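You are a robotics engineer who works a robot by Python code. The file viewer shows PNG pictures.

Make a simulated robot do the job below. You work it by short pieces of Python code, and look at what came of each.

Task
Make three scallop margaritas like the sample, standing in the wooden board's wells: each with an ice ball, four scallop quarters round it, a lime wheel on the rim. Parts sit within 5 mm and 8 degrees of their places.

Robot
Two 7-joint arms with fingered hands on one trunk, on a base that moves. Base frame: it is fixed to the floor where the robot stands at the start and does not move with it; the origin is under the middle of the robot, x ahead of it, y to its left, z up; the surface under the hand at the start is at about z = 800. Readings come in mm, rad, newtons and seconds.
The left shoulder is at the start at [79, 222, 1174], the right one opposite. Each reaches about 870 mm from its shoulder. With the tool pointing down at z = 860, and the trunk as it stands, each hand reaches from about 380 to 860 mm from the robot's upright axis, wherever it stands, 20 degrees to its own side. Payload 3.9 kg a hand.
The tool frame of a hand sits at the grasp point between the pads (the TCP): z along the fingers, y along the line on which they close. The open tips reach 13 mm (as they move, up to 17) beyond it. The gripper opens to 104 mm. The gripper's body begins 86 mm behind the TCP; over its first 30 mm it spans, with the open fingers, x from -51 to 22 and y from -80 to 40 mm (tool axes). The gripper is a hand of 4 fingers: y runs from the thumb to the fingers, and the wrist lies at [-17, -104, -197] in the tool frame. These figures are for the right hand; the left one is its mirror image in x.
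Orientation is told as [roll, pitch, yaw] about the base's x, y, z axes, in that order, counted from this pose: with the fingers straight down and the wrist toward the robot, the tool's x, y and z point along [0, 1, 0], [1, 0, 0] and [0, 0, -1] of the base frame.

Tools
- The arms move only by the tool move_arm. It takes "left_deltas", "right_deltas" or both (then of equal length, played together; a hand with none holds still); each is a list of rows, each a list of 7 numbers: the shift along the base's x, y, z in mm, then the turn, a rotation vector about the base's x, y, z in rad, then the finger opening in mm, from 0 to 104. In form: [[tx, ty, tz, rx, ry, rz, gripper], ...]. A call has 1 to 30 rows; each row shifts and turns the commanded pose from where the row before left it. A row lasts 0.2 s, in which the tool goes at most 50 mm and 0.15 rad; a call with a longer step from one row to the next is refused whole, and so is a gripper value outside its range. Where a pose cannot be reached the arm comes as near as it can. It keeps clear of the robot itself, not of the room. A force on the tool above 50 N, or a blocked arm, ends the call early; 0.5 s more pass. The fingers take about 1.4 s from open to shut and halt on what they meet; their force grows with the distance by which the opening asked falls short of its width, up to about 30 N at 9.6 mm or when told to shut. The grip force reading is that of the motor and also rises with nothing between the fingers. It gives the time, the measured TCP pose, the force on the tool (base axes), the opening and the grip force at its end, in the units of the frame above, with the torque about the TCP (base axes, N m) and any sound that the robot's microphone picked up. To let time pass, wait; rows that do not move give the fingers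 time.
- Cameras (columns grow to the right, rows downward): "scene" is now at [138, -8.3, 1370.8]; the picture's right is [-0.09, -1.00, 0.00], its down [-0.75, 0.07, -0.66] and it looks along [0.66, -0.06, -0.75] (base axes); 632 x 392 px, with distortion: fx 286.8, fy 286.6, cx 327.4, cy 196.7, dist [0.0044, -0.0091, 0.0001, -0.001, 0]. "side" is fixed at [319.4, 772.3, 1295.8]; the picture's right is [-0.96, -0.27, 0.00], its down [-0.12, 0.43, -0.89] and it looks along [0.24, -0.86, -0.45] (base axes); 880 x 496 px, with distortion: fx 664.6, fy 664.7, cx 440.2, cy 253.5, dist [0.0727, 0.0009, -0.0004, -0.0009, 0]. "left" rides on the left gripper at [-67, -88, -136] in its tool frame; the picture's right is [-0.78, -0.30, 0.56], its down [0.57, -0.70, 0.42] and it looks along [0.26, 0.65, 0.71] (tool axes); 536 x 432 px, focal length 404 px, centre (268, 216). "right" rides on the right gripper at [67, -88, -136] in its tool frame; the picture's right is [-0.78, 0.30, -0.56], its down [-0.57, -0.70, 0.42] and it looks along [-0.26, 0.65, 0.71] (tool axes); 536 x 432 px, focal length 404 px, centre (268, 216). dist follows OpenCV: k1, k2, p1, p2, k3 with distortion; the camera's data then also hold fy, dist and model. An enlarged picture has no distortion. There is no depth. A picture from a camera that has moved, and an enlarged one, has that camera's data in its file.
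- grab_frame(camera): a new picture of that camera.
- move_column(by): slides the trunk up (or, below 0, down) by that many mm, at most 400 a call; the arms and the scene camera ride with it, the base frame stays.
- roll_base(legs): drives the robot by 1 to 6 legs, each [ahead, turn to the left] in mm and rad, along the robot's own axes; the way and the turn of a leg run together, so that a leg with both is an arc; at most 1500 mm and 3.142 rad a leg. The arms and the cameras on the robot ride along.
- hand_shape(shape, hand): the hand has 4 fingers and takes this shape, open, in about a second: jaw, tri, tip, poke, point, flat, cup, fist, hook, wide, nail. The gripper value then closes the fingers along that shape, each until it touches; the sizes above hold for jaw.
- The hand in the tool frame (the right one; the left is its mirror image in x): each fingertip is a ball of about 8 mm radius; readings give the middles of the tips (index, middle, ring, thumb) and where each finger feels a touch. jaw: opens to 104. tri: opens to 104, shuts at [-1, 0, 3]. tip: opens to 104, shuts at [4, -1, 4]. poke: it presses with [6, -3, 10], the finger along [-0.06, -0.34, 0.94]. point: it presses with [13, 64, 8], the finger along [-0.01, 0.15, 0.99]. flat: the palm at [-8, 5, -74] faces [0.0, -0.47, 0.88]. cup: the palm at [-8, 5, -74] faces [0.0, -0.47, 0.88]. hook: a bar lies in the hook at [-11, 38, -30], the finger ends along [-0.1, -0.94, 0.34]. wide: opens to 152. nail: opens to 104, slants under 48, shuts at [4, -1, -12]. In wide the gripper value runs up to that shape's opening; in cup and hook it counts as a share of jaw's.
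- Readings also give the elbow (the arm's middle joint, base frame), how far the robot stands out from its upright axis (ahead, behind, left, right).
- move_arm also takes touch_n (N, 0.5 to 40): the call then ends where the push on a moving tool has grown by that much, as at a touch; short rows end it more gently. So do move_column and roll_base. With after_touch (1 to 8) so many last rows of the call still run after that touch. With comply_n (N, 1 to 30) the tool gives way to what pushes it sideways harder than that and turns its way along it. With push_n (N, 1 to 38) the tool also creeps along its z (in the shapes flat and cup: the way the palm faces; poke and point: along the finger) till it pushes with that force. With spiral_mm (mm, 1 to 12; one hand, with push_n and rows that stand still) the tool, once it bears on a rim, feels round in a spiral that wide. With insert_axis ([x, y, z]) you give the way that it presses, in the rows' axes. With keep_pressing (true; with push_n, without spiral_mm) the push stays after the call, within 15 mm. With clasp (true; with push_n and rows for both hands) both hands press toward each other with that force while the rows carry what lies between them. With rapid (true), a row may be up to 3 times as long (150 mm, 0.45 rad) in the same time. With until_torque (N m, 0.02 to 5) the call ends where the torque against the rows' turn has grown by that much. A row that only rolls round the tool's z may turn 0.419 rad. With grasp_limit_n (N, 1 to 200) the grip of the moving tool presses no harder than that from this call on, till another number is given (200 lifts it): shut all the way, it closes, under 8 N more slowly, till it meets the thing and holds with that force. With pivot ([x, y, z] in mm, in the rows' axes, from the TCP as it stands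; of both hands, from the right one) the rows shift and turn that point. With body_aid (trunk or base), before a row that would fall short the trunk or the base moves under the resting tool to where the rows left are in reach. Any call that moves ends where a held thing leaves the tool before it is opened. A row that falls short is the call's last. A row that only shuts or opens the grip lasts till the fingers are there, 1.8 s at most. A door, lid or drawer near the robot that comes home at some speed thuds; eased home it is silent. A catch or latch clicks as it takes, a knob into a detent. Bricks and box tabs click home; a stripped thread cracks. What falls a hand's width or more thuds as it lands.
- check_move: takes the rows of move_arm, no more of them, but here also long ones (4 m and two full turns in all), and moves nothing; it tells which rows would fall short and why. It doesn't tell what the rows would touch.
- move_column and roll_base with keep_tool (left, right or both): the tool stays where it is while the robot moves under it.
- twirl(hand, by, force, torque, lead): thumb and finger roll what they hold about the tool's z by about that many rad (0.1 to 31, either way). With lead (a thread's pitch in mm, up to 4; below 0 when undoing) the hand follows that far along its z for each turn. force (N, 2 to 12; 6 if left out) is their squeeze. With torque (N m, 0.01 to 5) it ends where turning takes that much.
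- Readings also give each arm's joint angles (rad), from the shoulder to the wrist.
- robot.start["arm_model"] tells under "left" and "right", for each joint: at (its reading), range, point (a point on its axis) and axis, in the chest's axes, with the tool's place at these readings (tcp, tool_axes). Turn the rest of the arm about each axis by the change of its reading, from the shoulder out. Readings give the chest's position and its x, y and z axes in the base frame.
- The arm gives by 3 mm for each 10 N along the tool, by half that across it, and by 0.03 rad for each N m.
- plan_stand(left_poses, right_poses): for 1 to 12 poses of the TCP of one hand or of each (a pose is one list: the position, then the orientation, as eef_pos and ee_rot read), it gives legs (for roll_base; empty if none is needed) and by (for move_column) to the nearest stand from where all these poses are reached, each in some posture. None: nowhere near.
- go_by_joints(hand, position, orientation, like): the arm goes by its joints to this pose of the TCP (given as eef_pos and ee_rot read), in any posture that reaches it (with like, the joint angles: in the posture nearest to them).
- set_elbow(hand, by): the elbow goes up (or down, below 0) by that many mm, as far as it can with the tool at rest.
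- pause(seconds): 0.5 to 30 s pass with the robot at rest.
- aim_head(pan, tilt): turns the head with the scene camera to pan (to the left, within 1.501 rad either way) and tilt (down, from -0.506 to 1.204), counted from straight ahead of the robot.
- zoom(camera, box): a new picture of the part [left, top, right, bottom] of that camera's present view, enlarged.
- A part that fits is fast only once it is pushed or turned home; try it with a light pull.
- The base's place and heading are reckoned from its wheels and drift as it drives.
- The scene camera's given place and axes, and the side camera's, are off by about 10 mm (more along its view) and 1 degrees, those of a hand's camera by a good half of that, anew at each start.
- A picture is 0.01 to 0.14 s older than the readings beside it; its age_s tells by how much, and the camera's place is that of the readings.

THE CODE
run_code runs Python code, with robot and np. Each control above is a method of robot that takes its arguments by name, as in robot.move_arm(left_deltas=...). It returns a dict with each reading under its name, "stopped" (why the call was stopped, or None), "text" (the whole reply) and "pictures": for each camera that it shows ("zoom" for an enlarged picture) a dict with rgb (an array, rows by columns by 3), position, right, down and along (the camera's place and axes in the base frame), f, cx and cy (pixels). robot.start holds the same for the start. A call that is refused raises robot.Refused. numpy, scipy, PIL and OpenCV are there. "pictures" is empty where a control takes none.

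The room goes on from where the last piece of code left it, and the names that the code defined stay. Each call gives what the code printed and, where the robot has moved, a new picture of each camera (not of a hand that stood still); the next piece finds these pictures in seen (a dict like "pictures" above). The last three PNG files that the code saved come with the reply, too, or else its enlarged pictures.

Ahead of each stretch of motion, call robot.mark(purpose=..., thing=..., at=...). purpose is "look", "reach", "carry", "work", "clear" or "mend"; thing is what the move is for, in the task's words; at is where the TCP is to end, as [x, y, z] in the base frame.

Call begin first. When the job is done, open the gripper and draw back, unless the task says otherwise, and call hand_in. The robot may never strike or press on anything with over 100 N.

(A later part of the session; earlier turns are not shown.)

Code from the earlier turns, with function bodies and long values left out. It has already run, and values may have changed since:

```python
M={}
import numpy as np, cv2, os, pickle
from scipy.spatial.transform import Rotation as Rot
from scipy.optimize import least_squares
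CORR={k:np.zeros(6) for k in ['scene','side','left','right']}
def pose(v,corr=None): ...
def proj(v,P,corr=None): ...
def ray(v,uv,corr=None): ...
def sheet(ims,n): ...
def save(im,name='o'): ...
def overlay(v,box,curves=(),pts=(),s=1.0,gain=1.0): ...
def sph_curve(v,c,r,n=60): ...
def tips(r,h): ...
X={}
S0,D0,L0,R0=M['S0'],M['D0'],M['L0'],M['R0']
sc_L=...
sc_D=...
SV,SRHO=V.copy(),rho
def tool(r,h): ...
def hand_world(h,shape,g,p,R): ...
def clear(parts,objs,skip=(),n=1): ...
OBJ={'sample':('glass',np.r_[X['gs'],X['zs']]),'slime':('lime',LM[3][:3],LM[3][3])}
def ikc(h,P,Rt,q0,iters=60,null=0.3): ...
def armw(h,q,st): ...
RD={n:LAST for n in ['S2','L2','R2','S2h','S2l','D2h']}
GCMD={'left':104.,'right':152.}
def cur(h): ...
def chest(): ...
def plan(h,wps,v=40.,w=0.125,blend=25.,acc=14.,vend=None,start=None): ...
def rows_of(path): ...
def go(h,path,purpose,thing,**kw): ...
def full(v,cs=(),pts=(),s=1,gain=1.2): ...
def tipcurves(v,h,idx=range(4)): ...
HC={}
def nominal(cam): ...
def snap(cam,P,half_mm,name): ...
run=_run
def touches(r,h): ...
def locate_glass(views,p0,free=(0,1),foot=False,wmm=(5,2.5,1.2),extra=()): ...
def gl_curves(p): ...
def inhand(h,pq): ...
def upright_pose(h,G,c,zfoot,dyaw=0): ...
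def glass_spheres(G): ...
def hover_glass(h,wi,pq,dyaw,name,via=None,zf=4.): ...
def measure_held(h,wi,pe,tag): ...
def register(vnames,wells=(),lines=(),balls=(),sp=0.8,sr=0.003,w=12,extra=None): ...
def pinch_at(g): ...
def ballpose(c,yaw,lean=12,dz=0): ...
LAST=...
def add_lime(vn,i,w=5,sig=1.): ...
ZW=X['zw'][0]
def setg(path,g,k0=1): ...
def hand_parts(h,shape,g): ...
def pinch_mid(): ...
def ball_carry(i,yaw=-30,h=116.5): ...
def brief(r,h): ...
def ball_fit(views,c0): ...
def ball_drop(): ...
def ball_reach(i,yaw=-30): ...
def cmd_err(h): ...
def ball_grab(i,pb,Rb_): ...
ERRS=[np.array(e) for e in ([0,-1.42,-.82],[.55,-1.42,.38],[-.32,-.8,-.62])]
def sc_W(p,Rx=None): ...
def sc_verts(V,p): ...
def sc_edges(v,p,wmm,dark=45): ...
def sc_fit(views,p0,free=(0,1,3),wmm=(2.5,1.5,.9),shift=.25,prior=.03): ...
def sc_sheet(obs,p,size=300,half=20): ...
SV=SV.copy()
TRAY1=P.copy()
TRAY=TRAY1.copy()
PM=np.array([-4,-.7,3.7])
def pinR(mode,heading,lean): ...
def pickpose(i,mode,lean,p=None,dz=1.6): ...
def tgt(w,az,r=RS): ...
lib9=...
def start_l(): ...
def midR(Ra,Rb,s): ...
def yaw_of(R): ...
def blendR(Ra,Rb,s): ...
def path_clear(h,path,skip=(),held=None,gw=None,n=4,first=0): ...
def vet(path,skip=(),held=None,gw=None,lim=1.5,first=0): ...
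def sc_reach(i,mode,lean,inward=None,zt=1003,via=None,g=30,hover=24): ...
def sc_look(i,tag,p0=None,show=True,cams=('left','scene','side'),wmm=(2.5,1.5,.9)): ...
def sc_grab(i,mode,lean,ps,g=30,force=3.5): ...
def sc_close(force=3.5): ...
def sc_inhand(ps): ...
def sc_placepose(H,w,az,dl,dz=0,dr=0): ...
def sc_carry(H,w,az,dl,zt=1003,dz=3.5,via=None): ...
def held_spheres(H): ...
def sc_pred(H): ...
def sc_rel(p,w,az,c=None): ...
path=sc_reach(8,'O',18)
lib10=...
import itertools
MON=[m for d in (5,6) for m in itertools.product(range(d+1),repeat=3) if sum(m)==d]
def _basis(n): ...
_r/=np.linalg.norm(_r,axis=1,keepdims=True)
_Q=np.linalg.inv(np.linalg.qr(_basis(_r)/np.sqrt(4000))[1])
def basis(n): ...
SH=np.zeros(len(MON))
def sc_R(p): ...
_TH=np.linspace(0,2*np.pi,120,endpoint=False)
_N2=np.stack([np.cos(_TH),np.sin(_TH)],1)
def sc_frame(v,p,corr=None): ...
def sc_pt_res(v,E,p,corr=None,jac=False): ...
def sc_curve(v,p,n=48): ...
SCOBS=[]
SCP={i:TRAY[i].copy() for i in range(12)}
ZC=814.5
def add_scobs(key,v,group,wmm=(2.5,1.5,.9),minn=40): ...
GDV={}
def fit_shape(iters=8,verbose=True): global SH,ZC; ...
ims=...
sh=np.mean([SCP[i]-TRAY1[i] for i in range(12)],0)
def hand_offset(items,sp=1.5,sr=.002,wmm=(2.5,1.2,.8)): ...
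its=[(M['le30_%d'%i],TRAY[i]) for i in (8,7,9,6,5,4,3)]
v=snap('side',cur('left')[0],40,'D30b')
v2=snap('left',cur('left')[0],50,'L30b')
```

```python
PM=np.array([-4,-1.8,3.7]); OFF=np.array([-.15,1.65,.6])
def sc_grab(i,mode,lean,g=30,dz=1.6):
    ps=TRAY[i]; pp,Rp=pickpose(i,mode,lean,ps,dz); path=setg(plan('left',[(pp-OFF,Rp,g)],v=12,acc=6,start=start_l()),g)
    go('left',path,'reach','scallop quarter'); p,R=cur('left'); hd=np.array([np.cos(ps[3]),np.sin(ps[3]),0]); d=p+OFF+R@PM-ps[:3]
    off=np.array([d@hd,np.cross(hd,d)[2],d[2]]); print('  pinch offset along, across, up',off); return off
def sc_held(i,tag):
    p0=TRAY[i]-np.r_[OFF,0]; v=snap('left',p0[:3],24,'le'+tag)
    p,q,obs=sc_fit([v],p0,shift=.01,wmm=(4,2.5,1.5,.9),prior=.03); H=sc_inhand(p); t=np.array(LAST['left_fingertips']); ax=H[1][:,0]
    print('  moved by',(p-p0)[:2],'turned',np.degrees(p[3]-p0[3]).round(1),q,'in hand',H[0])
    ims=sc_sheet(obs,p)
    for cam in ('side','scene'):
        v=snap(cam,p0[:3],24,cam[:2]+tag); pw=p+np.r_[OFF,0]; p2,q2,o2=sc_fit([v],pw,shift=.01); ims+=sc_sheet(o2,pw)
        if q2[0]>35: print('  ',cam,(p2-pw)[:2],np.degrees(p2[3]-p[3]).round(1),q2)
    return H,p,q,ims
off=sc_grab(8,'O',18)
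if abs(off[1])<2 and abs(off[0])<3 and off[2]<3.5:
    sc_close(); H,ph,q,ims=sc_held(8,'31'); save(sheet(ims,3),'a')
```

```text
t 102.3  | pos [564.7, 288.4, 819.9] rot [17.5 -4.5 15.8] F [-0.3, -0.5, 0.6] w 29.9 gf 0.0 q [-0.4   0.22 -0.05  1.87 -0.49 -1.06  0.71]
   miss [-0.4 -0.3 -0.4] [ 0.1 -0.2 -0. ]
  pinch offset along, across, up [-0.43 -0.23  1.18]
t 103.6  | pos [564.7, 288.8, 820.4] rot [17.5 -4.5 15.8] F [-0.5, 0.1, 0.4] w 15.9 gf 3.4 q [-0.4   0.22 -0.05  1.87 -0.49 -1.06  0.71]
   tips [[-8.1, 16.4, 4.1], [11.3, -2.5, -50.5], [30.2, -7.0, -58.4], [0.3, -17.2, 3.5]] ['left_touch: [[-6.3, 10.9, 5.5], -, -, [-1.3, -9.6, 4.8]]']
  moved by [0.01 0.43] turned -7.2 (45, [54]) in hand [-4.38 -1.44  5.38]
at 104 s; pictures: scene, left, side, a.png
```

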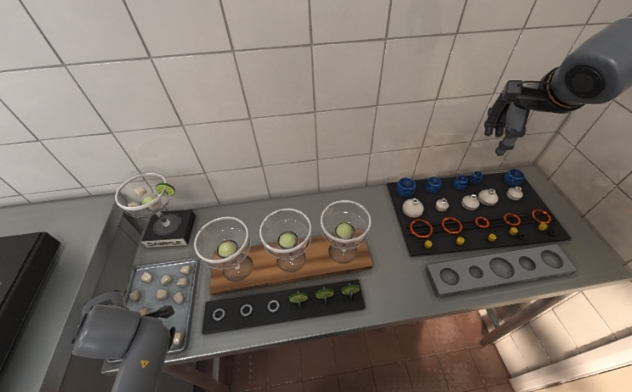

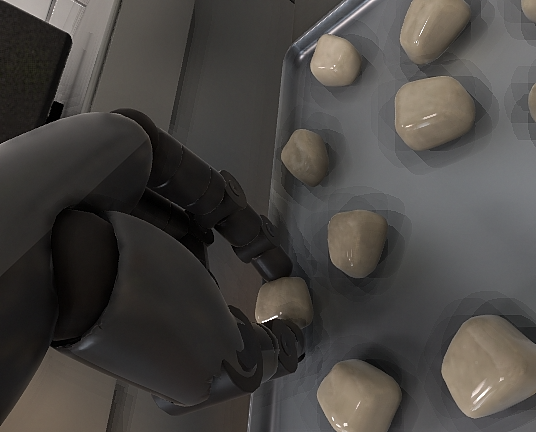

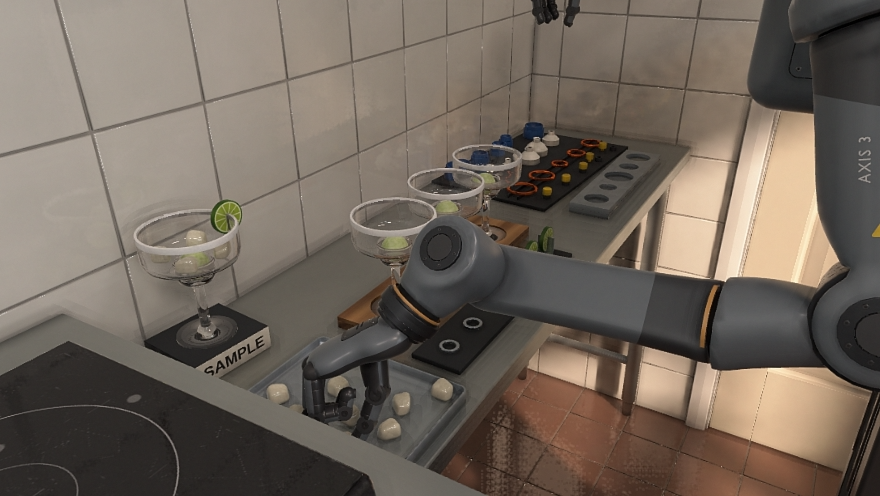

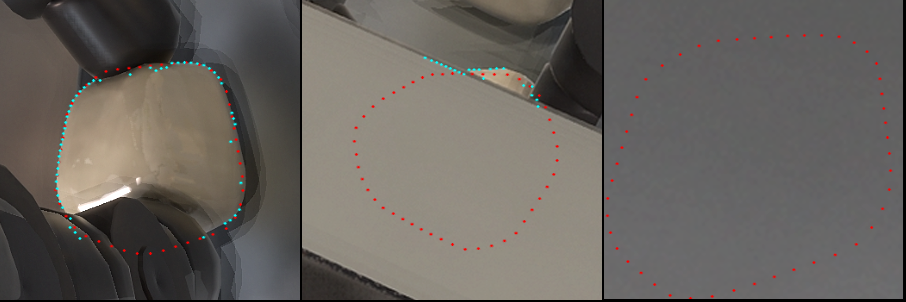

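```python
src=open('lib8.py').read(); i0=src.index('def sc_edges'); i1=src.index('def sc_fit')
exec(src[i0:i1].replace('sim[i-2*k]<.035','sim[i-2*k]<.06').replace('dark=45','dark=36').replace('>.42*ref.mean()','>.40*ref.mean()'))
v=M['le31']; p0=TRAY[8]-np.r_[OFF,0]; ims=[]
for free,pi in (((0,1,3),p0),(range(6),np.r_[ph,0,0])):
    p,q,obs=sc_fit([v],pi,free=free,shift=.01,wmm=(3,2,1.2,.8),prior=.1); print((p[:3]-p0[:3]),np.degrees(p[3]-p0[3]).round(1),np.degrees(p[4:]),q); ims+=sc_sheet(obs,p,600,16)
v0=M['le30_8']; ims+=sc_sheet([(v0,np.zeros((0,2)),v0['f']/np.linalg.norm(TRAY[8][:3]-pose(v0)[0]))],TRAY[8],600,16)
save(sheet(ims,3),'a')
```

```text
[0.11 0.29 0.  ] -2.7 [] (66, [75])
[ 0.13 -0.28  0.45] -0.2 [2.8  4.16] (64, [73])
at 104 s; pictures: a.png
```

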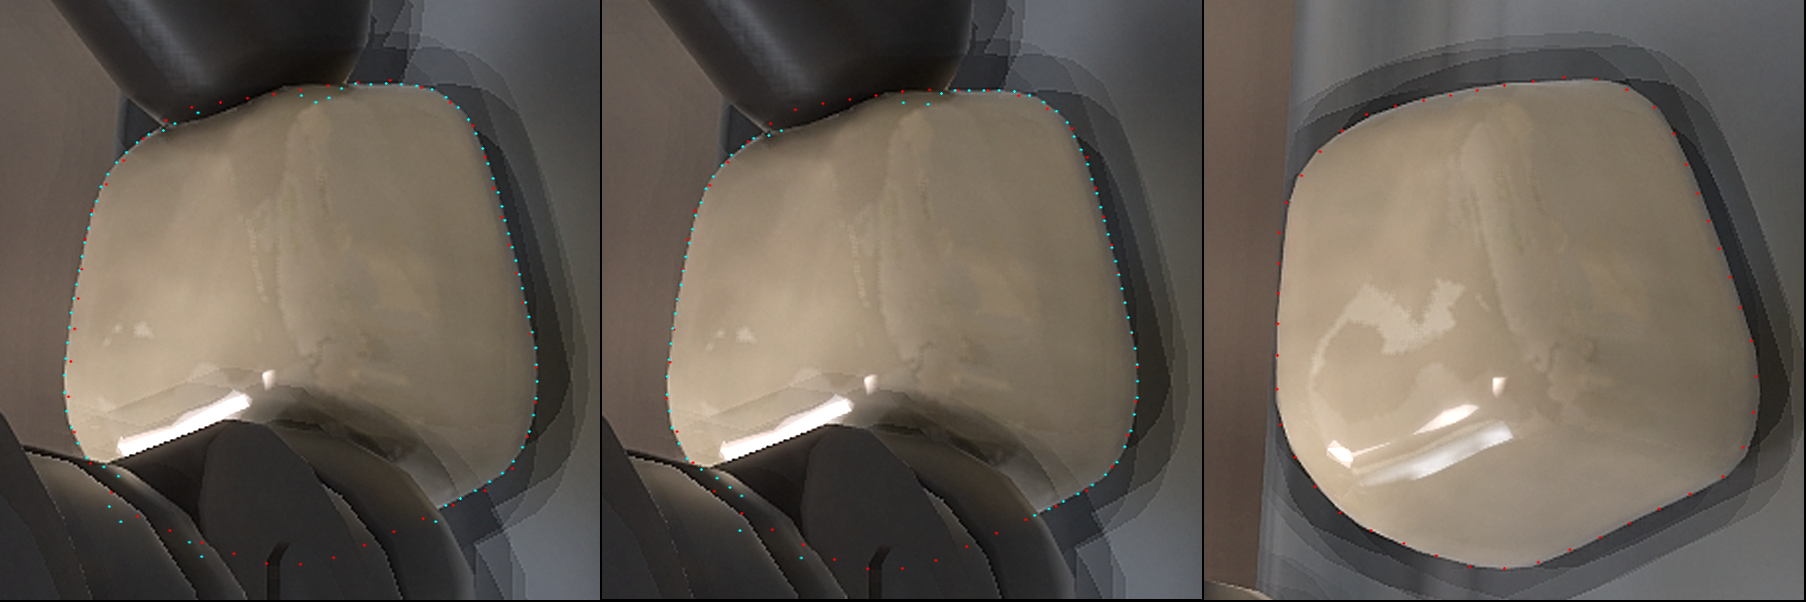

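```python
_edges=sc_edges
def sc_edges(v,p,wmm):
    E=_edges(v,p,wmm)
    if v['cam']=='left' and len(E) and v.get('occl',True):
        rd=v.get('rd') or LAST; pt,R=tool(rd,'left'); S=np.vstack([hand_world('left','tip',rd['left_grip_width']+2,pt,R)[k_] for k_ in ('thumb','index')])
        t,d=ray(v,E,CORR['left']); c=S[:,:3]-t; al=d@c.T; perp=np.sqrt(np.maximum((c*c).sum(1)-al**2,0))
        E=E[~((perp<S[:,3]+.8)&(al<np.linalg.norm(p[:3]-t)-2)).any(1)]
    return E
def sc_held(i,tag):
    p0=TRAY[i]-np.r_[OFF,0]; v=snap('left',p0[:3],24,'le'+tag); v['rd']=LAST
    p,q,obs=sc_fit([v],p0,shift=.01,wmm=(3.5,2.2,1.3,.8),prior=.08)
    p6,q6,_=sc_fit([v],np.r_[p,0,0],free=range(6),shift=.01,wmm=(1.3,.8),prior=.3)
    print('  moved by',(p-p0)[:2],'turned',np.degrees(p[3]-p0[3]).round(1),q,'| free fit',(p6[:3]-p0[:3]),np.degrees(p6[3]-p0[3]).round(1),np.degrees(p6[4:]).round(1))
    ims=sc_sheet(obs,p,400,17); p[3]=(p[3]+p6[3])/2; H=sc_inhand(p); print('  in hand',H[0])
    for cam in ('side','scene'):
        v=snap(cam,p0[:3],24,cam[:2]+tag); pw=p+np.r_[OFF,0]; p2,q2,o2=sc_fit([v],pw,shift=.01); ims+=sc_sheet(o2,pw,400,22)
        if q2[0]>35: print('  ',cam,(p2-pw)[:2],np.degrees(p2[3]-p[3]).round(1),q2)
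    return H,p,q,ims
H,ph,q,ims=sc_held(8,'31')
path=sc_carry(H,2,28,6); vet(path,['s8','tray','table'],held_spheres(H),gw=19)
go('left',path,'carry','scallop quarter'); touches(LAST,'left')
def rim_offset(w,tag,sp=1.5,sr=.002):
    """true hand place from the glass's rim seen by the hand camera (the glass taken where it was measured)"""
    v=snap('left',np.r_[X['g%db'%w],ZW+135],200,'lr'+tag); p0=np.r_[X['g%db'%w],ZW+145.3,0,0]
    pg,n,m=locate_glass([v],p0,free=(0,1,2),wmm=(4,2,1)); return (p0-pg)[:3],n,m,v,pg
def sc_check(H,w,az,tag):
    global OFF
    off,n,m,vr,pg=rim_offset(w,tag); print('  hand offset from rim',off,n,m)
    pe=sc_pred(H); v=snap('left',pe[:3],24,'le'+tag); v['rd']=LAST
    p,q,obs=sc_fit([v],pe,free=range(6),shift=.01,wmm=(2.5,1.3,.8),prior=.3); print('  slip',(p-pe)[:3],np.degrees(p-pe)[3:].round(1),q)
    if n>50: OFF=off
    pt=pe.copy(); pt[:3]+=OFF; print('  predicted:',sc_rel(pt,w,az),'roll',np.degrees(pe[4:]).round(1))
    ims=[cv2.resize(full(vr,gl_curves(pg)[:1]+[sc_curve(vr,pe)],gain=1.3),(496,400))]+sc_sheet(obs,p,400,17)
    for cam in ('side','scene'):
        v=snap(cam,pt[:3],45,cam[:2]+tag); c=proj(v,pt[:3]); h=45*v['f']/np.linalg.norm(pt[:3]-pose(v)[0]); ims.append(overlay(v,(c[0]-h,c[1]-h,c[0]+h,c[1]+h),[sc_curve(v,pt)],s=200/h,gain=1.3))
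    save(np.hstack([cv2.resize(i_,(i_.shape[1]*400//i_.shape[0],400)) for i_ in ims]),'a'); return pt,p-pe,q
pt,slip,q=sc_check(H,2,28,'32')
```

```text
moved by [0.19 0.28] turned -2.8 (62, [68]) | free fit [ 0.2  -0.03  0.23] -1.1 [2.6 3.2]
  in hand [-4.57 -1.31  5.33]
  rows 22 [(2.6, 'g2', 'index', 21), (2.8, 'g2', 'held', 21), (8.0, 'ball2', 'held', 21), (8.7, 's9', 'thumb', 0), (15.2, 'ball2', 'thumb', 21)] every row is in reach
t 108.5  | pos [559.0, -223.2, 937.7] rot [ 23.1  -6.2 -48.1] F [-0.2, -0.4, -0.8] w 15.5 gf 3.6 q [ 0.49  0.22 -1.04  1.69 -0.22 -1.32  0.6 ]
   miss [-1.6  1.2 -0.8] [-0.3  0.1  0.1]
   tips [[-8.1, 16.4, 4.1], [11.5, -2.3, -52.6], [30.0, -5.8, -59.7], [0.0, -15.9, 3.0]] ['left_touch: [[-6.1, 11.0, 6.2], -, -, [-1.2, -9.2, 5.3]]']
  hand offset from rim [-0.1   0.42 -0.87] 79 87
  slip [1.45 0.4  0.31] [-0.7 -0.8  2.6] (57, [68])
  predicted: radial 31.9 tangential 2.2 h 116.6 heading err 0.1 roll [ 5.8 -0.2]
at 109 s; pictures: scene, left, side, a.png
```

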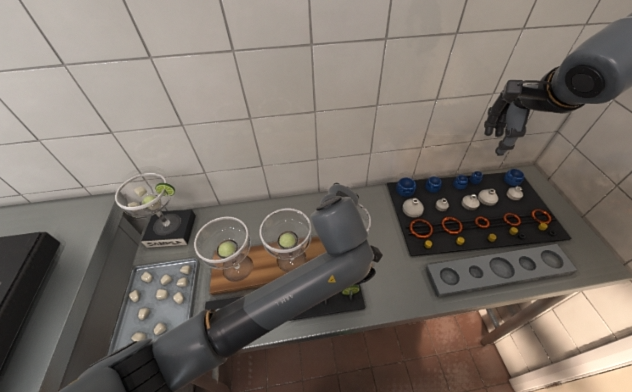

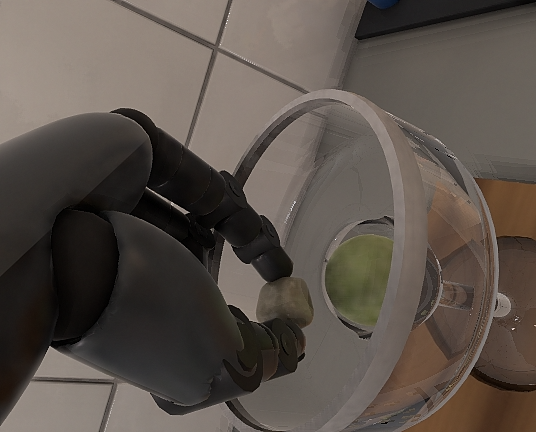

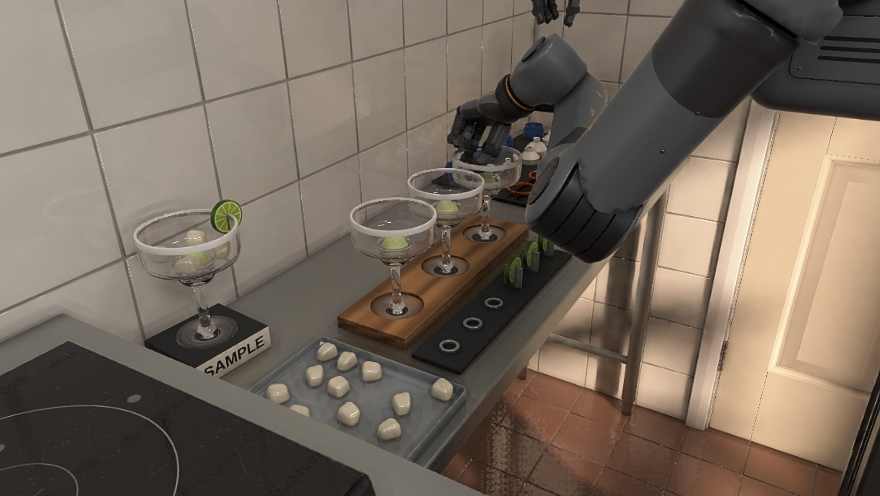

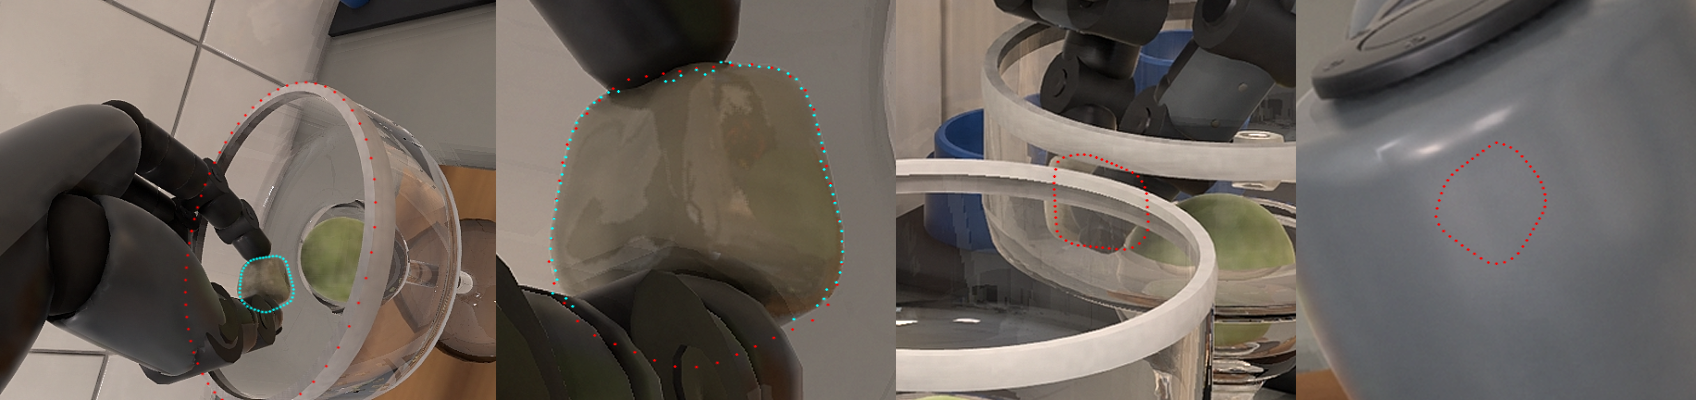

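```python
def sc_set(H,w,az,dl,slip=None,g=24,dz=.8):
    pp,Rp=sc_placepose(H,w,az,dl,dz); pp=pp-OFF-(0 if slip is None else slip); p,R=start_l()
    d=pp-p; rv=Rot.from_matrix(Rp@R.T).as_rotvec(); rv=rv if np.linalg.norm(rv)>.02 else rv*0; print('  last step',d)
    robot.mark(purpose='carry',thing='scallop quarter',at=[float(x) for x in pp])
    r=run('left',[[float(x) for x in np.r_[d*[.8,.8,.5],rv*.6,0]],[float(x) for x in np.r_[d*[.2,.2,.5],rv*.4,0]]])
    pt=sc_pred(H); pt[:3]+=OFF+(0 if slip is None else slip); print('  at release:',sc_rel(pt,w,az)); return pt
def sc_open(g=24):
    robot.mark(purpose='clear',thing='scallop quarter',at=[float(x) for x in cur('left')[0]+[0,0,52]])
    r=run('left',[[0,0,0,0,0,0,g]]); touches(r,'left')
def sc_after(i,w,az,tag):
    p0=tgt(w,az); p0[:3]-=OFF; v=snap('left',p0[:3],24,'le'+tag); v['rd']=LAST
    p,q,obs=sc_fit([v],p0,shift=.01,wmm=(3.5,2.2,1.3,.8),prior=.08); pt=p+np.r_[OFF,0]; print('  placed:',sc_rel(pt,w,az),q)
    OBJ['s%d'%i]=('scal',pt); PLACED[(w,az)]=pt; return sc_sheet(obs,p,300,17)
PLACED={}
inward=lambda az:-np.array([np.cos(np.radians(az)),np.sin(np.radians(az)),0])
pt=sc_set(H,2,28,6,slip[:3]*.7)
if pt[2]-ZW<117.3:
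    sc_open(); ims=sc_after(8,2,28,'33')
    path=sc_reach(0,'I',4,inward(28)); vet(path,['s8'])
    save(sheet(ims,1),'a')
```

```text
last step [ 0.2  -1.42 -2.3 ]
t 109.1  | pos [560.6, -224.3, 936.1] rot [ 23.1  -6.2 -48.1] F [-0.3, 0.2, -0.2] w 15.5 gf 4.1 q [ 0.5   0.22 -1.04  1.68 -0.22 -1.32  0.6 ]
  at release: radial 33.9 tangential 0.2 h 115.2 heading err 0.1
t 110.4  | pos [560.7, -224.3, 936.2] rot [ 23.1  -6.2 -48.1] F [0.5, -0.1, -0.4] w 22.6 gf 0.0 q [ 0.5   0.22 -1.04  1.68 -0.22 -1.32  0.6 ]
   tips [[-7.4, 18.6, 4.3], [11.3, -2.6, -47.3], [29.9, -7.4, -55.2], [0.5, -19.9, 3.3]] []
  placed: radial 32.5 tangential 1.5 h 114.5 heading err 2.7 (65, [78])
  rows 16 [(1.8, 'g2', 'index', 0), (14.4, 'ball2', 'thumb', 0), (14.5, 'sample', 'palm', 15), (14.8, 's0', 'thumb', 15), (17.6, 'g0', 'index', 11)] every row is in reach
at 110 s; pictures: scene, left, side, a.png
```

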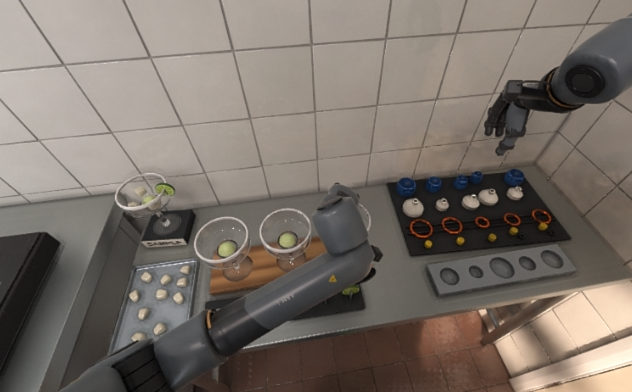

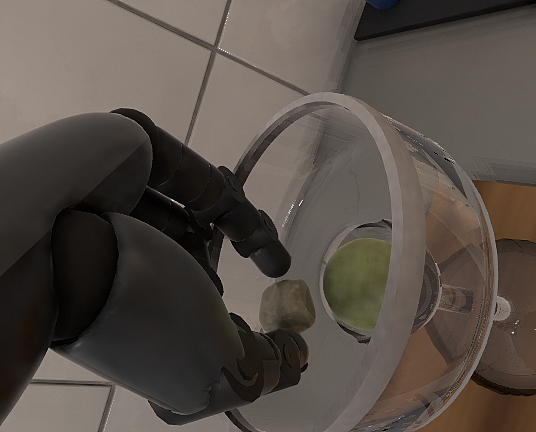

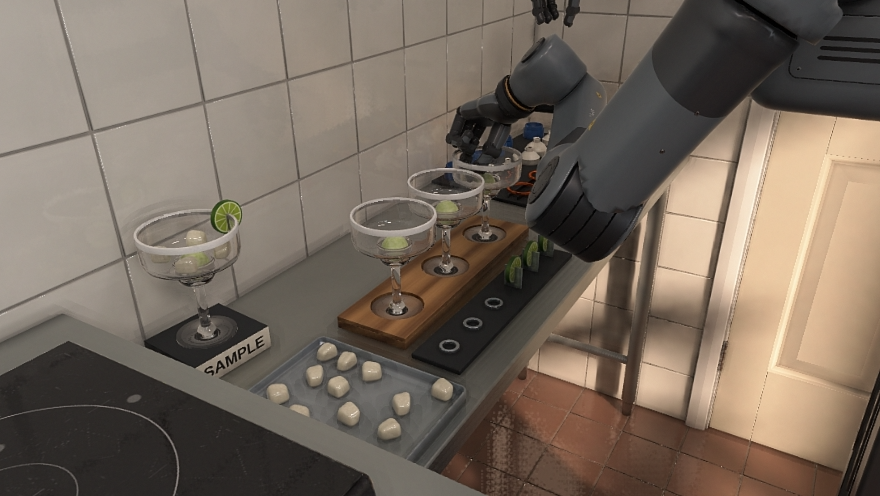

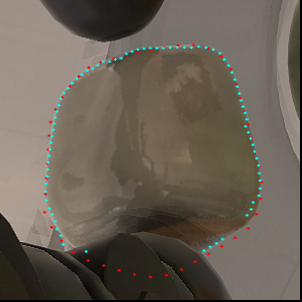

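```python
go('left',path,'reach','scallop quarter')
def tray_look(i,tag,others=True):
    global OFF
    base=nominal('left'); its=[]
    for j in [i]+[j for j in range(12) if j!=i and j in ONTRAY]:
        uv=proj(base,TRAY[j][:3])
        if j==i or (others and len(its)<4 and 290<uv[0]<505 and 35<uv[1]<400):
            v=snap('left',TRAY[j][:3],22,'le%s_%d'%(tag,j)); v['rd']=LAST; its.append((v,TRAY[j]))
    x,sd,n=hand_offset(its); OFF=x[:3].copy(); ims=[]; res=[]
    for v,p0 in its:
        p,q,obs=sc_fit([v],p0,shift=.01); res.append(((p-p0)[:2].round(1).tolist(),float(np.degrees(p[3]-p0[3]).round(1)),q[0])); ims+=sc_sheet(obs,p0,250,17)
    print('  hand offset',x[:3],'sd',sd,res)
    ok=res[0][2]>45 and np.abs(res[0][0]).max()<1.2 and abs(res[0][1])<5 and np.abs(x[:3]).max()<4
    return ok,ims
def glass_check(w,tag,cams=('scene','side'),azs=None):
    vs=[snap(c,np.r_[X['g%db'%w],ZW+122],62,c[:2]+'g'+tag) for c in cams]
    pg,n,m=locate_glass(vs,np.r_[X['g%db'%w],ZW+145.3,0,0],wmm=(3,1.5,1)); print('  glass',w,'shift',pg[:2]-X['g%db'%w],n,m)
    cs=[]
    for (ww,az),p0 in PLACED.items():
        if ww==w and (azs is None or az in azs):
            p,q,obs=sc_fit(vs[:1],p0,shift=.01,wmm=(3,2,1.2,.8),prior=.08); print('   az',az,sc_rel(p,w,az,pg),q); cs.append(p)
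    return [full(v,[sc_curve(v,p) for p in cs]) for v in vs]
ONTRAY=set(range(12))-{8}
ok,ims=tray_look(0,'34'); print(ok); save(sheet(ims,4),'a')
save(sheet(glass_check(2,'34'),2),'b')
```

```text
t 114.0  | pos [651.9, 143.6, 844.3] rot [  -3.8    1.1 -101.2] F [-0.8, -0.4, 0.4] w 26.9 gf 0.0 q [ 0.36  0.82 -0.37  1.36  1.52 -1.39 -1.33]
   miss [0.8 1.  0.8] [ 0.1 -0.1  0. ]
  hand offset [-2.23  1.18  1.99] sd [0.09 0.15 0.31] [([1.5, -0.5], 1.4, 68), ([1.2, 0.1], -0.6, 80), ([0.4, 0.2], -1.7, 97), ([1.7, 0.2], -0.8, 66)]
False
  glass 2 shift [ 0.13 -0.2 ] 236 242
   az 28 radial 34.0 tangential 0.5 h 114.5 heading err 6.6 (85, [100])
at 114 s; pictures: scene, left, side, a.png, b.png
```

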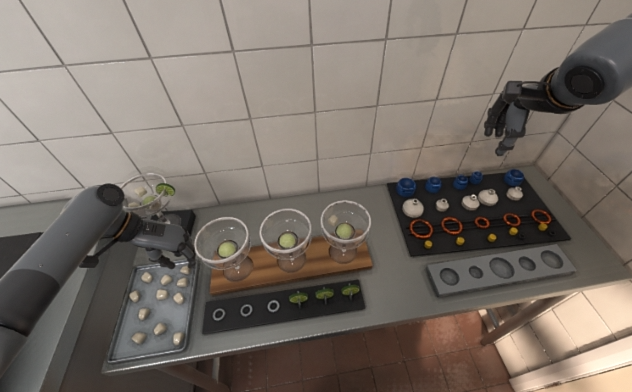

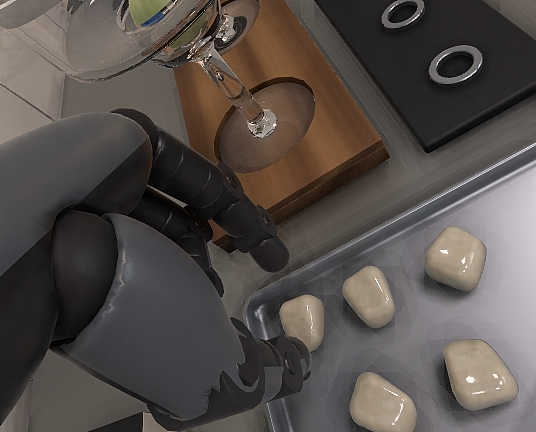

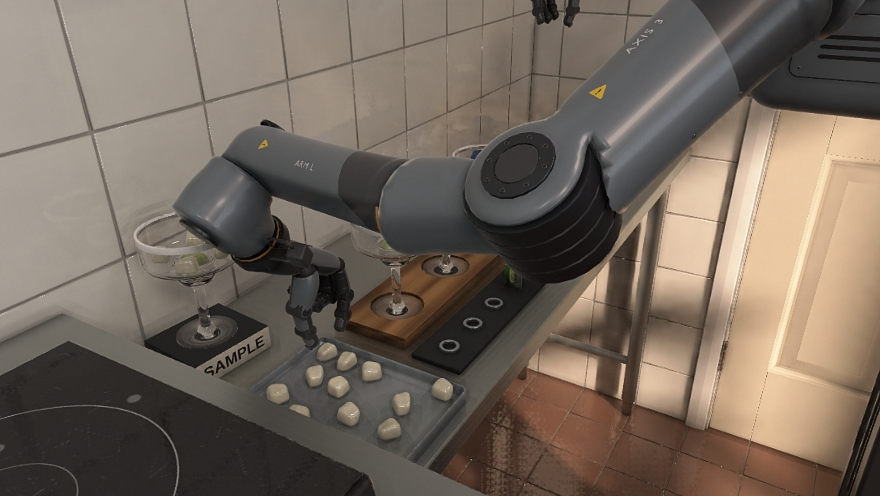

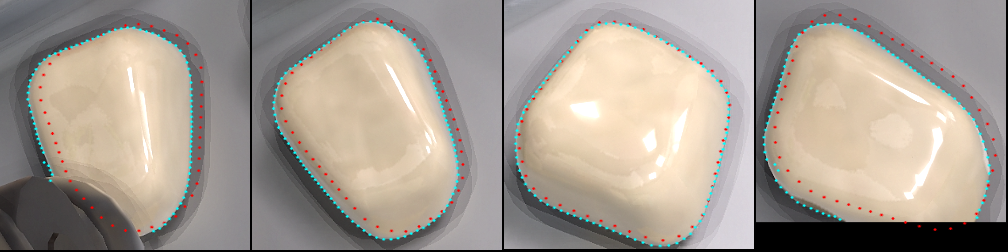

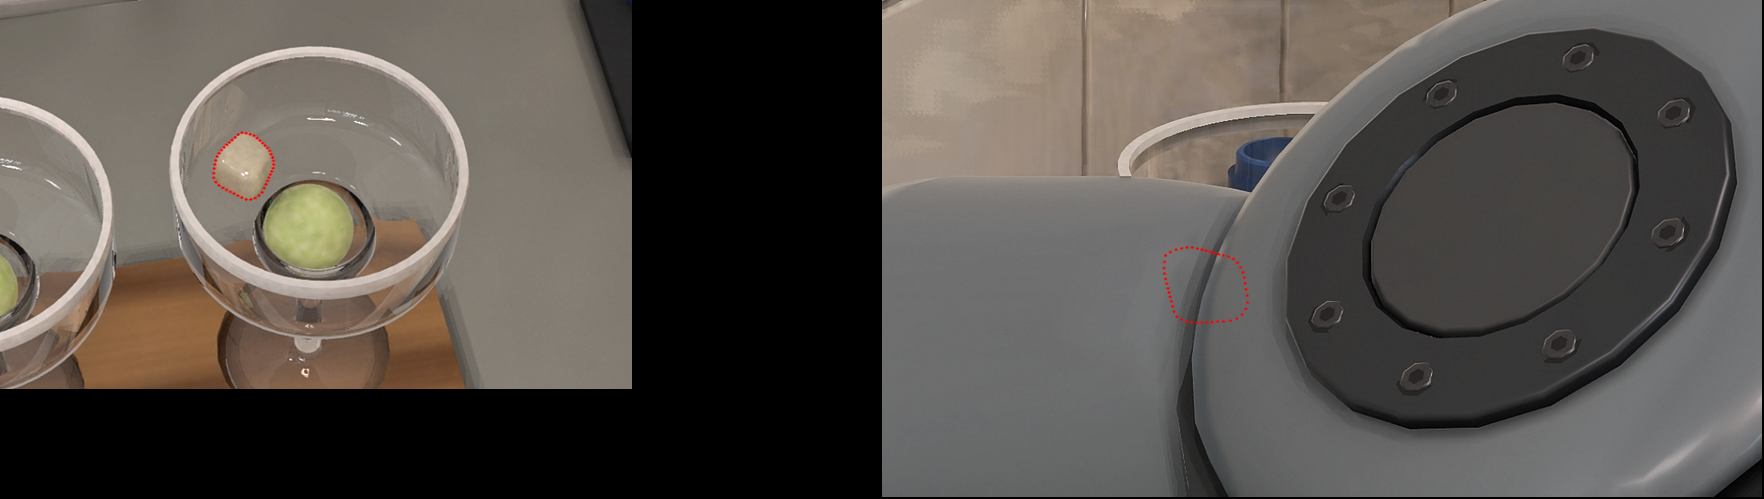

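```python
def hand_offset(items,sp=2.,sr=.003,wmm=(2.5,1.2,.8)):
    pt=cur('left')[0]; x=np.zeros(6); sc=np.array([sp]*3+[sr]*3)
    def corr(v,x):
        t0,R0_=pose(v,np.zeros(6)); t,R=pose(v,CORR['left']); Rx=Rot.from_rotvec(x[3:]).as_matrix()
        return np.r_[(pt+Rx@(t-pt)+x[:3]-t0)@R0_,Rot.from_matrix(R0_.T@Rx@R).as_rotvec()]
    obs=[]; ds=[]
    for v,p0 in items:
        v['dv']=np.zeros(6); p,q,o=sc_fit([v],p0,shift=.01,wmm=(5,4,2.5,1.5,.9),prior=.05); E=o[0][1]
        if q[0]>25: obs.append((v,p0,E[np.abs(sc_pt_res(v,E,p))<.6][::2])); ds.append((p0-p)[:3])
    x[:3]=np.median(ds,0)
    for fs in (1.,.3,.15):
        def f(y):
            r=np.concatenate([sc_pt_res(v,E,p,corr(v,y[:6]*sc))-y[6]*.05 for v,p,E in obs])
            return np.r_[np.sign(r)*fs*np.sqrt(np.log1p((r/fs)**2))/.3,y]
        s=least_squares(f,np.r_[x/sc,0]); x=s.x[:6]*sc
    for v,p in items: v['dv']=corr(v,x)-CORR['left']
    return x,np.sqrt(np.diag(np.linalg.inv(s.jac.T@s.jac)))[:3]*sp,len(obs)
its=[(M[n],TRAY[int(n.split('_')[1])]) for n in M if n.startswith('le34_')]
x,sd,n=hand_offset(its); print(x[:3],np.degrees(x[3:]),sd,n); OFF=x[:3].copy()
for v,p0 in its:
    p,q,obs=sc_fit([v],p0,shift=.01); print((p-p0)[:2],np.degrees(p[3]-p0[3]).round(1),q)
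print('pic pose - nominal',its[0][0]['position']-nominal('left')['position'])
ims=[]
for cam in ('side','scene'):
    v=snap(cam,cur('left')[0],40,cam[:2]+'34b'); ims.append(full(v,[sph_curve(v,t_,7.5,24) for t_ in tips(LAST,'left')[[0,3]]]+[sph_curve(v,t_+OFF,7.5,24) for t_ in tips(LAST,'left')[[0,3]]]+[sc_curve(v,TRAY[j]) for j in (0,1)],gain=1.6))
save(sheet(ims,2),'a'); print(LAST['left_fingertips'])
```

```text
[-3.16 -0.05 -1.31] [-0.03  0.02  0.12] [0.09 0.12 0.23] 4
[ 0.02 -0.01] -0.7 (79, [79])
[0.03 0.06] -0.9 (100, [100])
[-0.01 -0.02] -0.5 (100, [100])
[0.09 0.05] -2.2 (75, [75])
pic pose - nominal [-1.84 -0.56  1.54]
[[-9.0, 22.6, 4.3], [11.6, -3.0, -45.8], [28.8, -6.3, -53.3], [1.4, -22.6, 3.2]]
at 114 s; pictures: a.png
```

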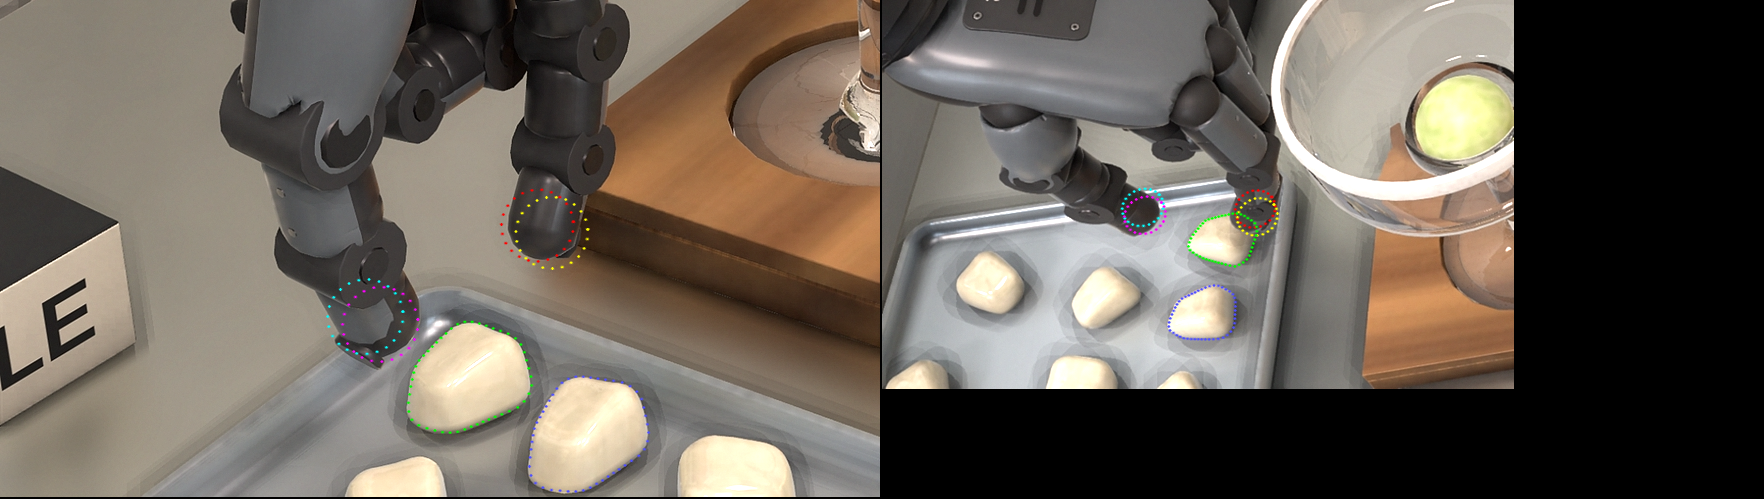

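```python
print(HC['left'][0],HC['right'][0])
def tool_from_pic(v):
    t,Rc=pose(v,np.zeros(6)); R=Rc@HC[v['cam']][1].T; return t-R@HC[v['cam']][0],R
for n,v in M.items():
    if v['cam'] in HC and n in RD and '_' not in n[:-2] and n[-2:] not in('_7','_9','_6','_5','_4','_3','_1','_2'):
        p,R=tool(RD[n],v['cam']); p2,R2=tool_from_pic(v); print(n,(p2-p).round(1),np.degrees(Rot.from_matrix(R2@R.T).as_rotvec()).round(2),end=' | ')
print(); print(cmd_err('left'))
print(open('now.json').read()[:1500])
```

```text
[ -66.25  -88.57 -136.63] [  65.82  -88.57 -135.15]
L2 [ 0.2 -2.1  0.6] [ 0.02 -0.17  0.12] | R2 [0.4 0.8 1.3] [-0.13  0.01 -0.21] | R3 [ 1.1 -0.3  1.3] [ 0.07  0.05 -0.02] | R4 [0.1 0.7 1.2] [ 0.05  0.11 -0.04] | R6 [ 0.8 -0.3  0.2] [ 0.    0.12 -0.15] | R7 [-1.   1.6  0.5] [-0.05  0.11 -0.04] | R8 [-1.   1.6  0.4] [-0.05  0.14  0.01] | R9 [-0.4  0.8  1.2] [ 0.06 -0.03 -0.11] | R10 [1.  1.5 2.2] [ 0.11  0.16 -0.19] | R11 [-0.1  1.9  0.6] [0.1  0.09 0.01] | R11b [-0.1  1.9  0.6] [0.1  0.09 0.01] | R12 [2.2 3.9 0.5] [ 0.02 -0.   -0.08] | R12b [2.2 3.9 0.5] [ 0.02 -0.   -0.08] | R13 [1.2 0.7 0.8] [ 0.1  0.1 -0.1] | R13b [1.2 0.7 0.8] [ 0.1  0.1 -0.1] | R14 [1.2 1.2 1.8] [-0.01 -0.03 -0.21] | R15 [0.5 1.  0.7] [-0.04 -0.02 -0.02] | H16 [0.4 0.2 1.4] [0.05 0.04 0.05] | Hb16 [0.4 0.2 1.4] [0.05 0.04 0.05] | H17 [-1.6  1.4  2.2] [0.03 0.03 0.09] | Hb17 [-1.6  1.4  2.2] [0.03 0.03 0.09] | R18 [-0.5  0.5  2.3] [-0.18 -0.05 -0.08] | R19 [-0.7  1.1  0.6] [ 0.06 -0.02 -0.15] | H20 [ 0.  -0.5  0.9] [ 0.05 -0.03 -0.14] | Hb20 [ 0.  -0.5  0.9] [ 0.05 -0.03 -0.14] | H21 [1.5 0.3 1.2] [ 0.03 -0.01 -0.09] | Hb21 [1.5 0.3 1.2] [ 0.03 -0.01 -0.09] | L22 [-1.7 -1.3 -1.9] [-0.13 -0.02  0.01] | L23 [ 0.5 -2.2 -0.3] [-0.02 -0.03 -0.04] | L24 [-0.7 -2.4 -0.9] [ 0.07 -0.06  0.01] | L25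 [-0.3 -0.8  1.5] [-0.08 -0.18  0.03] | L26 [-0.8 -2.2  0.6] [-0.14 -0.21  0.  ] | L27 [-1.4 -1.3 -0.2] [-0.17 -0.11  0.05] | L28 [-0.8 -0.5  1.2] [-0.13 -0.1  -0.19] | le30 [-0.7 -2.3 -1.1] [-0.07 -0.19 -0.07] | le30_8 [-0.7 -2.3 -1.1] [-0.07 -0.19 -0.07] | L30b [-0.7 -2.3 -1.1] [-0.07 -0.19 -0.07] | le31 [ 0.7 -2.1  0.6] [-0.07 -0.16  0.11] | lr32 [ 0.4 -1.5  0.6] [-0.08 -0.12  0.03] | le32 [ 0.4 -1.5  0.6] [-0.08 -0.12  0.03] | le33 [-0.8 -2.1  0.1] [-0.15 -0.08  0.03] | le34_0 [-2.2 -0.8  1.6] [-0.1   0.11 -0.03] | 
[0.78 0.57 0.15]
{"scene": "pics/361_scene", "right": "pics/361_right", "left": "pics/361_left", "side": "pics/361_side"}
at 114 s; pictures: scene, side
```

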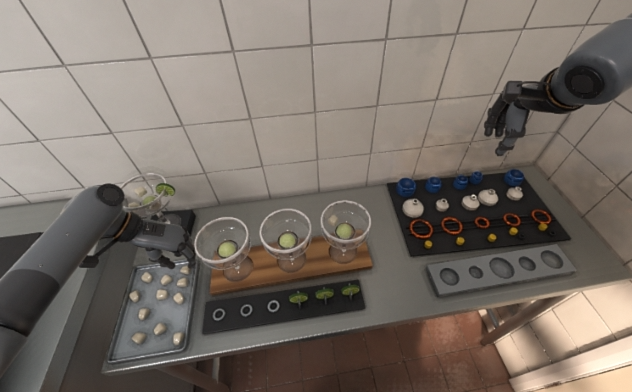

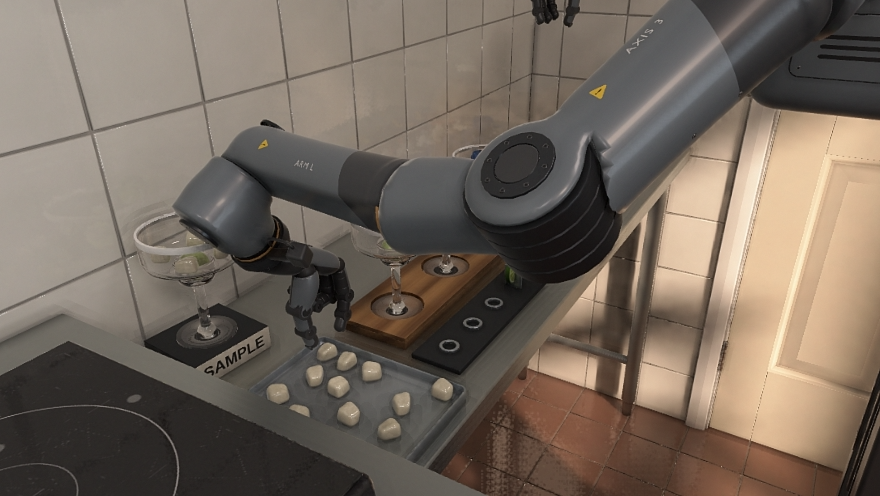

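```python
HC['left']=(np.array([-67.,-88,-136]),HC['left'][1])
def reg_on_scallops(v,ids):
    d=[]
    for j in ids:
        p,q,o=sc_fit([v],TRAY[j],shift=.01,prior=.1)
        if q[0]>40: d.append(proj(v,p[:3])-proj(v,TRAY[j][:3]))
    d=np.median(d,0); v['cx']+=d[0]; v['cy']+=d[1]; return d
vS,vD=M['sc34b'],M['si34b']; print(reg_on_scallops(vS,(1,3,5)),reg_on_scallops(vD,(0,1)))
vL=snap('left',cur('left')[0],36,'le34t'); vL['dv']=its[0][0]['dv'].copy()
tc,Rc=pose(vL); Rt_=Rc@Rot.from_rotvec(CORR['left'][3:]).as_matrix().T@HC['left'][1].T
t0,R0c=pose(vL,np.zeros(6)); pt_=tc-Rt_@HC['left'][1]@CORR['left'][:3]-Rt_@HC['left'][0]
print('TCP by hand camera',pt_,'reading',cur('left')[0])
nomtips=pt_+np.array([[-8.7,22.3,4.2],[.3,-23.3,3.1]])@Rt_.T
ims=[]
for v in (vD,vS,vL):
    for t_ in nomtips:
        c=np.round(proj(v,t_)); h=round(15*v['f']/np.linalg.norm(t_-pose(v)[0])); im=overlay(v,(c[0]-h,c[1]-h,c[0]+h,c[1]+h),[sph_curve(v,t_,7.5,36)],s=225/h,gain=2.2); ims.append(im)
save(sheet([ims[i] for i in (0,2,4,1,3,5)],3),'a')
```

```text
[-1.4  -0.95] [-0.98  0.99]
TCP by hand camera [647.47 143.11 845.21] reading [651.9 143.6 844.3]
at 114 s; pictures: a.png
```

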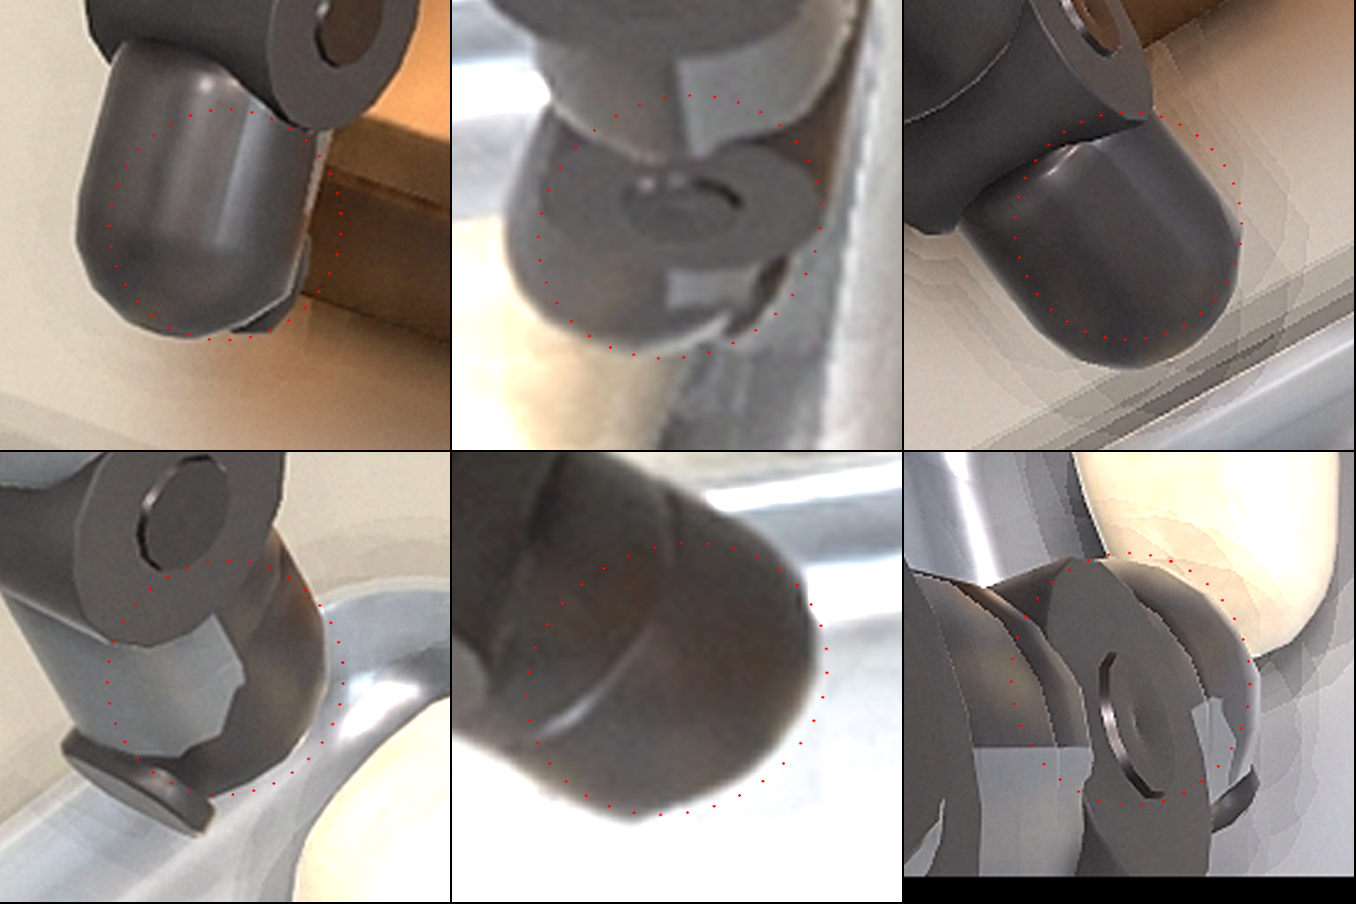

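```python
PM=np.array([-2.9,-1.9,3.5]); _CP={}
def cur(h):
    p,R=tool(LAST,h)
    if h=='left':
        if _CP.get('id') is not LAST: _CP.update(id=LAST,p=p-cmd_err('left'))
        p=_CP['p'].copy()
    return p,R
def start_l(): return cur('left')
_snap=snap
def snap(cam,P,half_mm,name):
    v=_snap(cam,P,half_mm,name)
    if cam=='left':
        n=nominal('left'); v['pic']={k_:v[k_] for k_ in('position','right','down','along')}
        for k_ in('position','right','down','along'): v[k_]=n[k_]
        v['tool']=cur('left')
    return v
def sc_edges(v,p,wmm):
    E=_edges(v,p,wmm)
    if v['cam']=='left' and len(E) and 'tool' in v:
        pt,R=v['tool']; hw=hand_world('left','tip',(v.get('rd') or LAST)['left_grip_width']+2,pt+R@[1.2,-1.2,0],R); S=np.vstack([hw['thumb'],hw['index']])
        t,d=ray(v,E,CORR['left']); c=S[:,:3]-t; al=d@c.T; perp=np.sqrt(np.maximum((c*c).sum(1)-al**2,0))
        E=E[~((perp<S[:,3]+.8)&(al<np.linalg.norm(p[:3]-pose(v)[0])-2)).any(1)]
    return E
LOG=[]
ok,ims=tray_look(0,'35'); LOG.append(('tray',yaw_of(cur('left')[1]),OFF.copy())); print(ok)
if ok:
    off=sc_grab(0,'I',4)
    v=snap('left',TRAY[0][:3],24,'le35b'); v['rd']=LAST; p,q,obs=sc_fit([v],TRAY[0]-np.r_[OFF,0],shift=.01); print('  seen vs expected',(p-TRAY[0])[:2]+OFF[:2],q); ims=sc_sheet(obs,p,400,22)
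    sc_close(); H,ph,q,im2=sc_held(0,'36'); save(sheet(ims+im2,4),'a')
```

```text
hand offset [-3.67 -0.07  1.  ] sd [0.09 0.13 0.21] [([-0.0, -0.0], 0.9, 78), ([0.0, 0.1], -1.0, 100), ([0.0, 0.0], -0.6, 100), ([-0.1, -0.0], 0.0, 81)]
True
t 115.3  | pos [651.8, 139.8, 826.1] rot [  -3.7    0.4 -101.4] F [-3.9, 0.0, 13.7] w 29.8 gf 0.1 q [ 0.39  0.78 -0.39  1.27  1.51 -1.38 -1.39]
   miss [ 0.  -0.2  0.4] [-0.6 -0.1 -0.2]
  pinch offset along, across, up [-0.16 -0.12  2.02]
  seen vs expected [ 0.32 -1.16] (21, [30])
t 116.8  | pos [655.0, 139.0, 826.9] rot [  -3.7    0.5 -101.4] F [-2.6, -2.1, 12.4] w 5.3 gf 3.6 q [ 0.39  0.78 -0.39  1.27  1.51 -1.37 -1.38]
   tips [[-7.8, 15.5, 4.6], [11.6, -3.0, -45.8], [28.8, -6.3, -53.3], [-0.2, -8.5, 3.0]] ['left_touch: [[-7.0, 11.3, 7.2], -, -, [-1.6, -6.2, 8.5]]']
  moved by [-2.62  1.64] turned -3.5 (39, [49]) | free fit [-2.58  1.64  0.11] -2.9 [ 3. -2.]
  in hand [-5.85 -3.03  5.64]
at 117 s; pictures: scene, left, side, a.png
```

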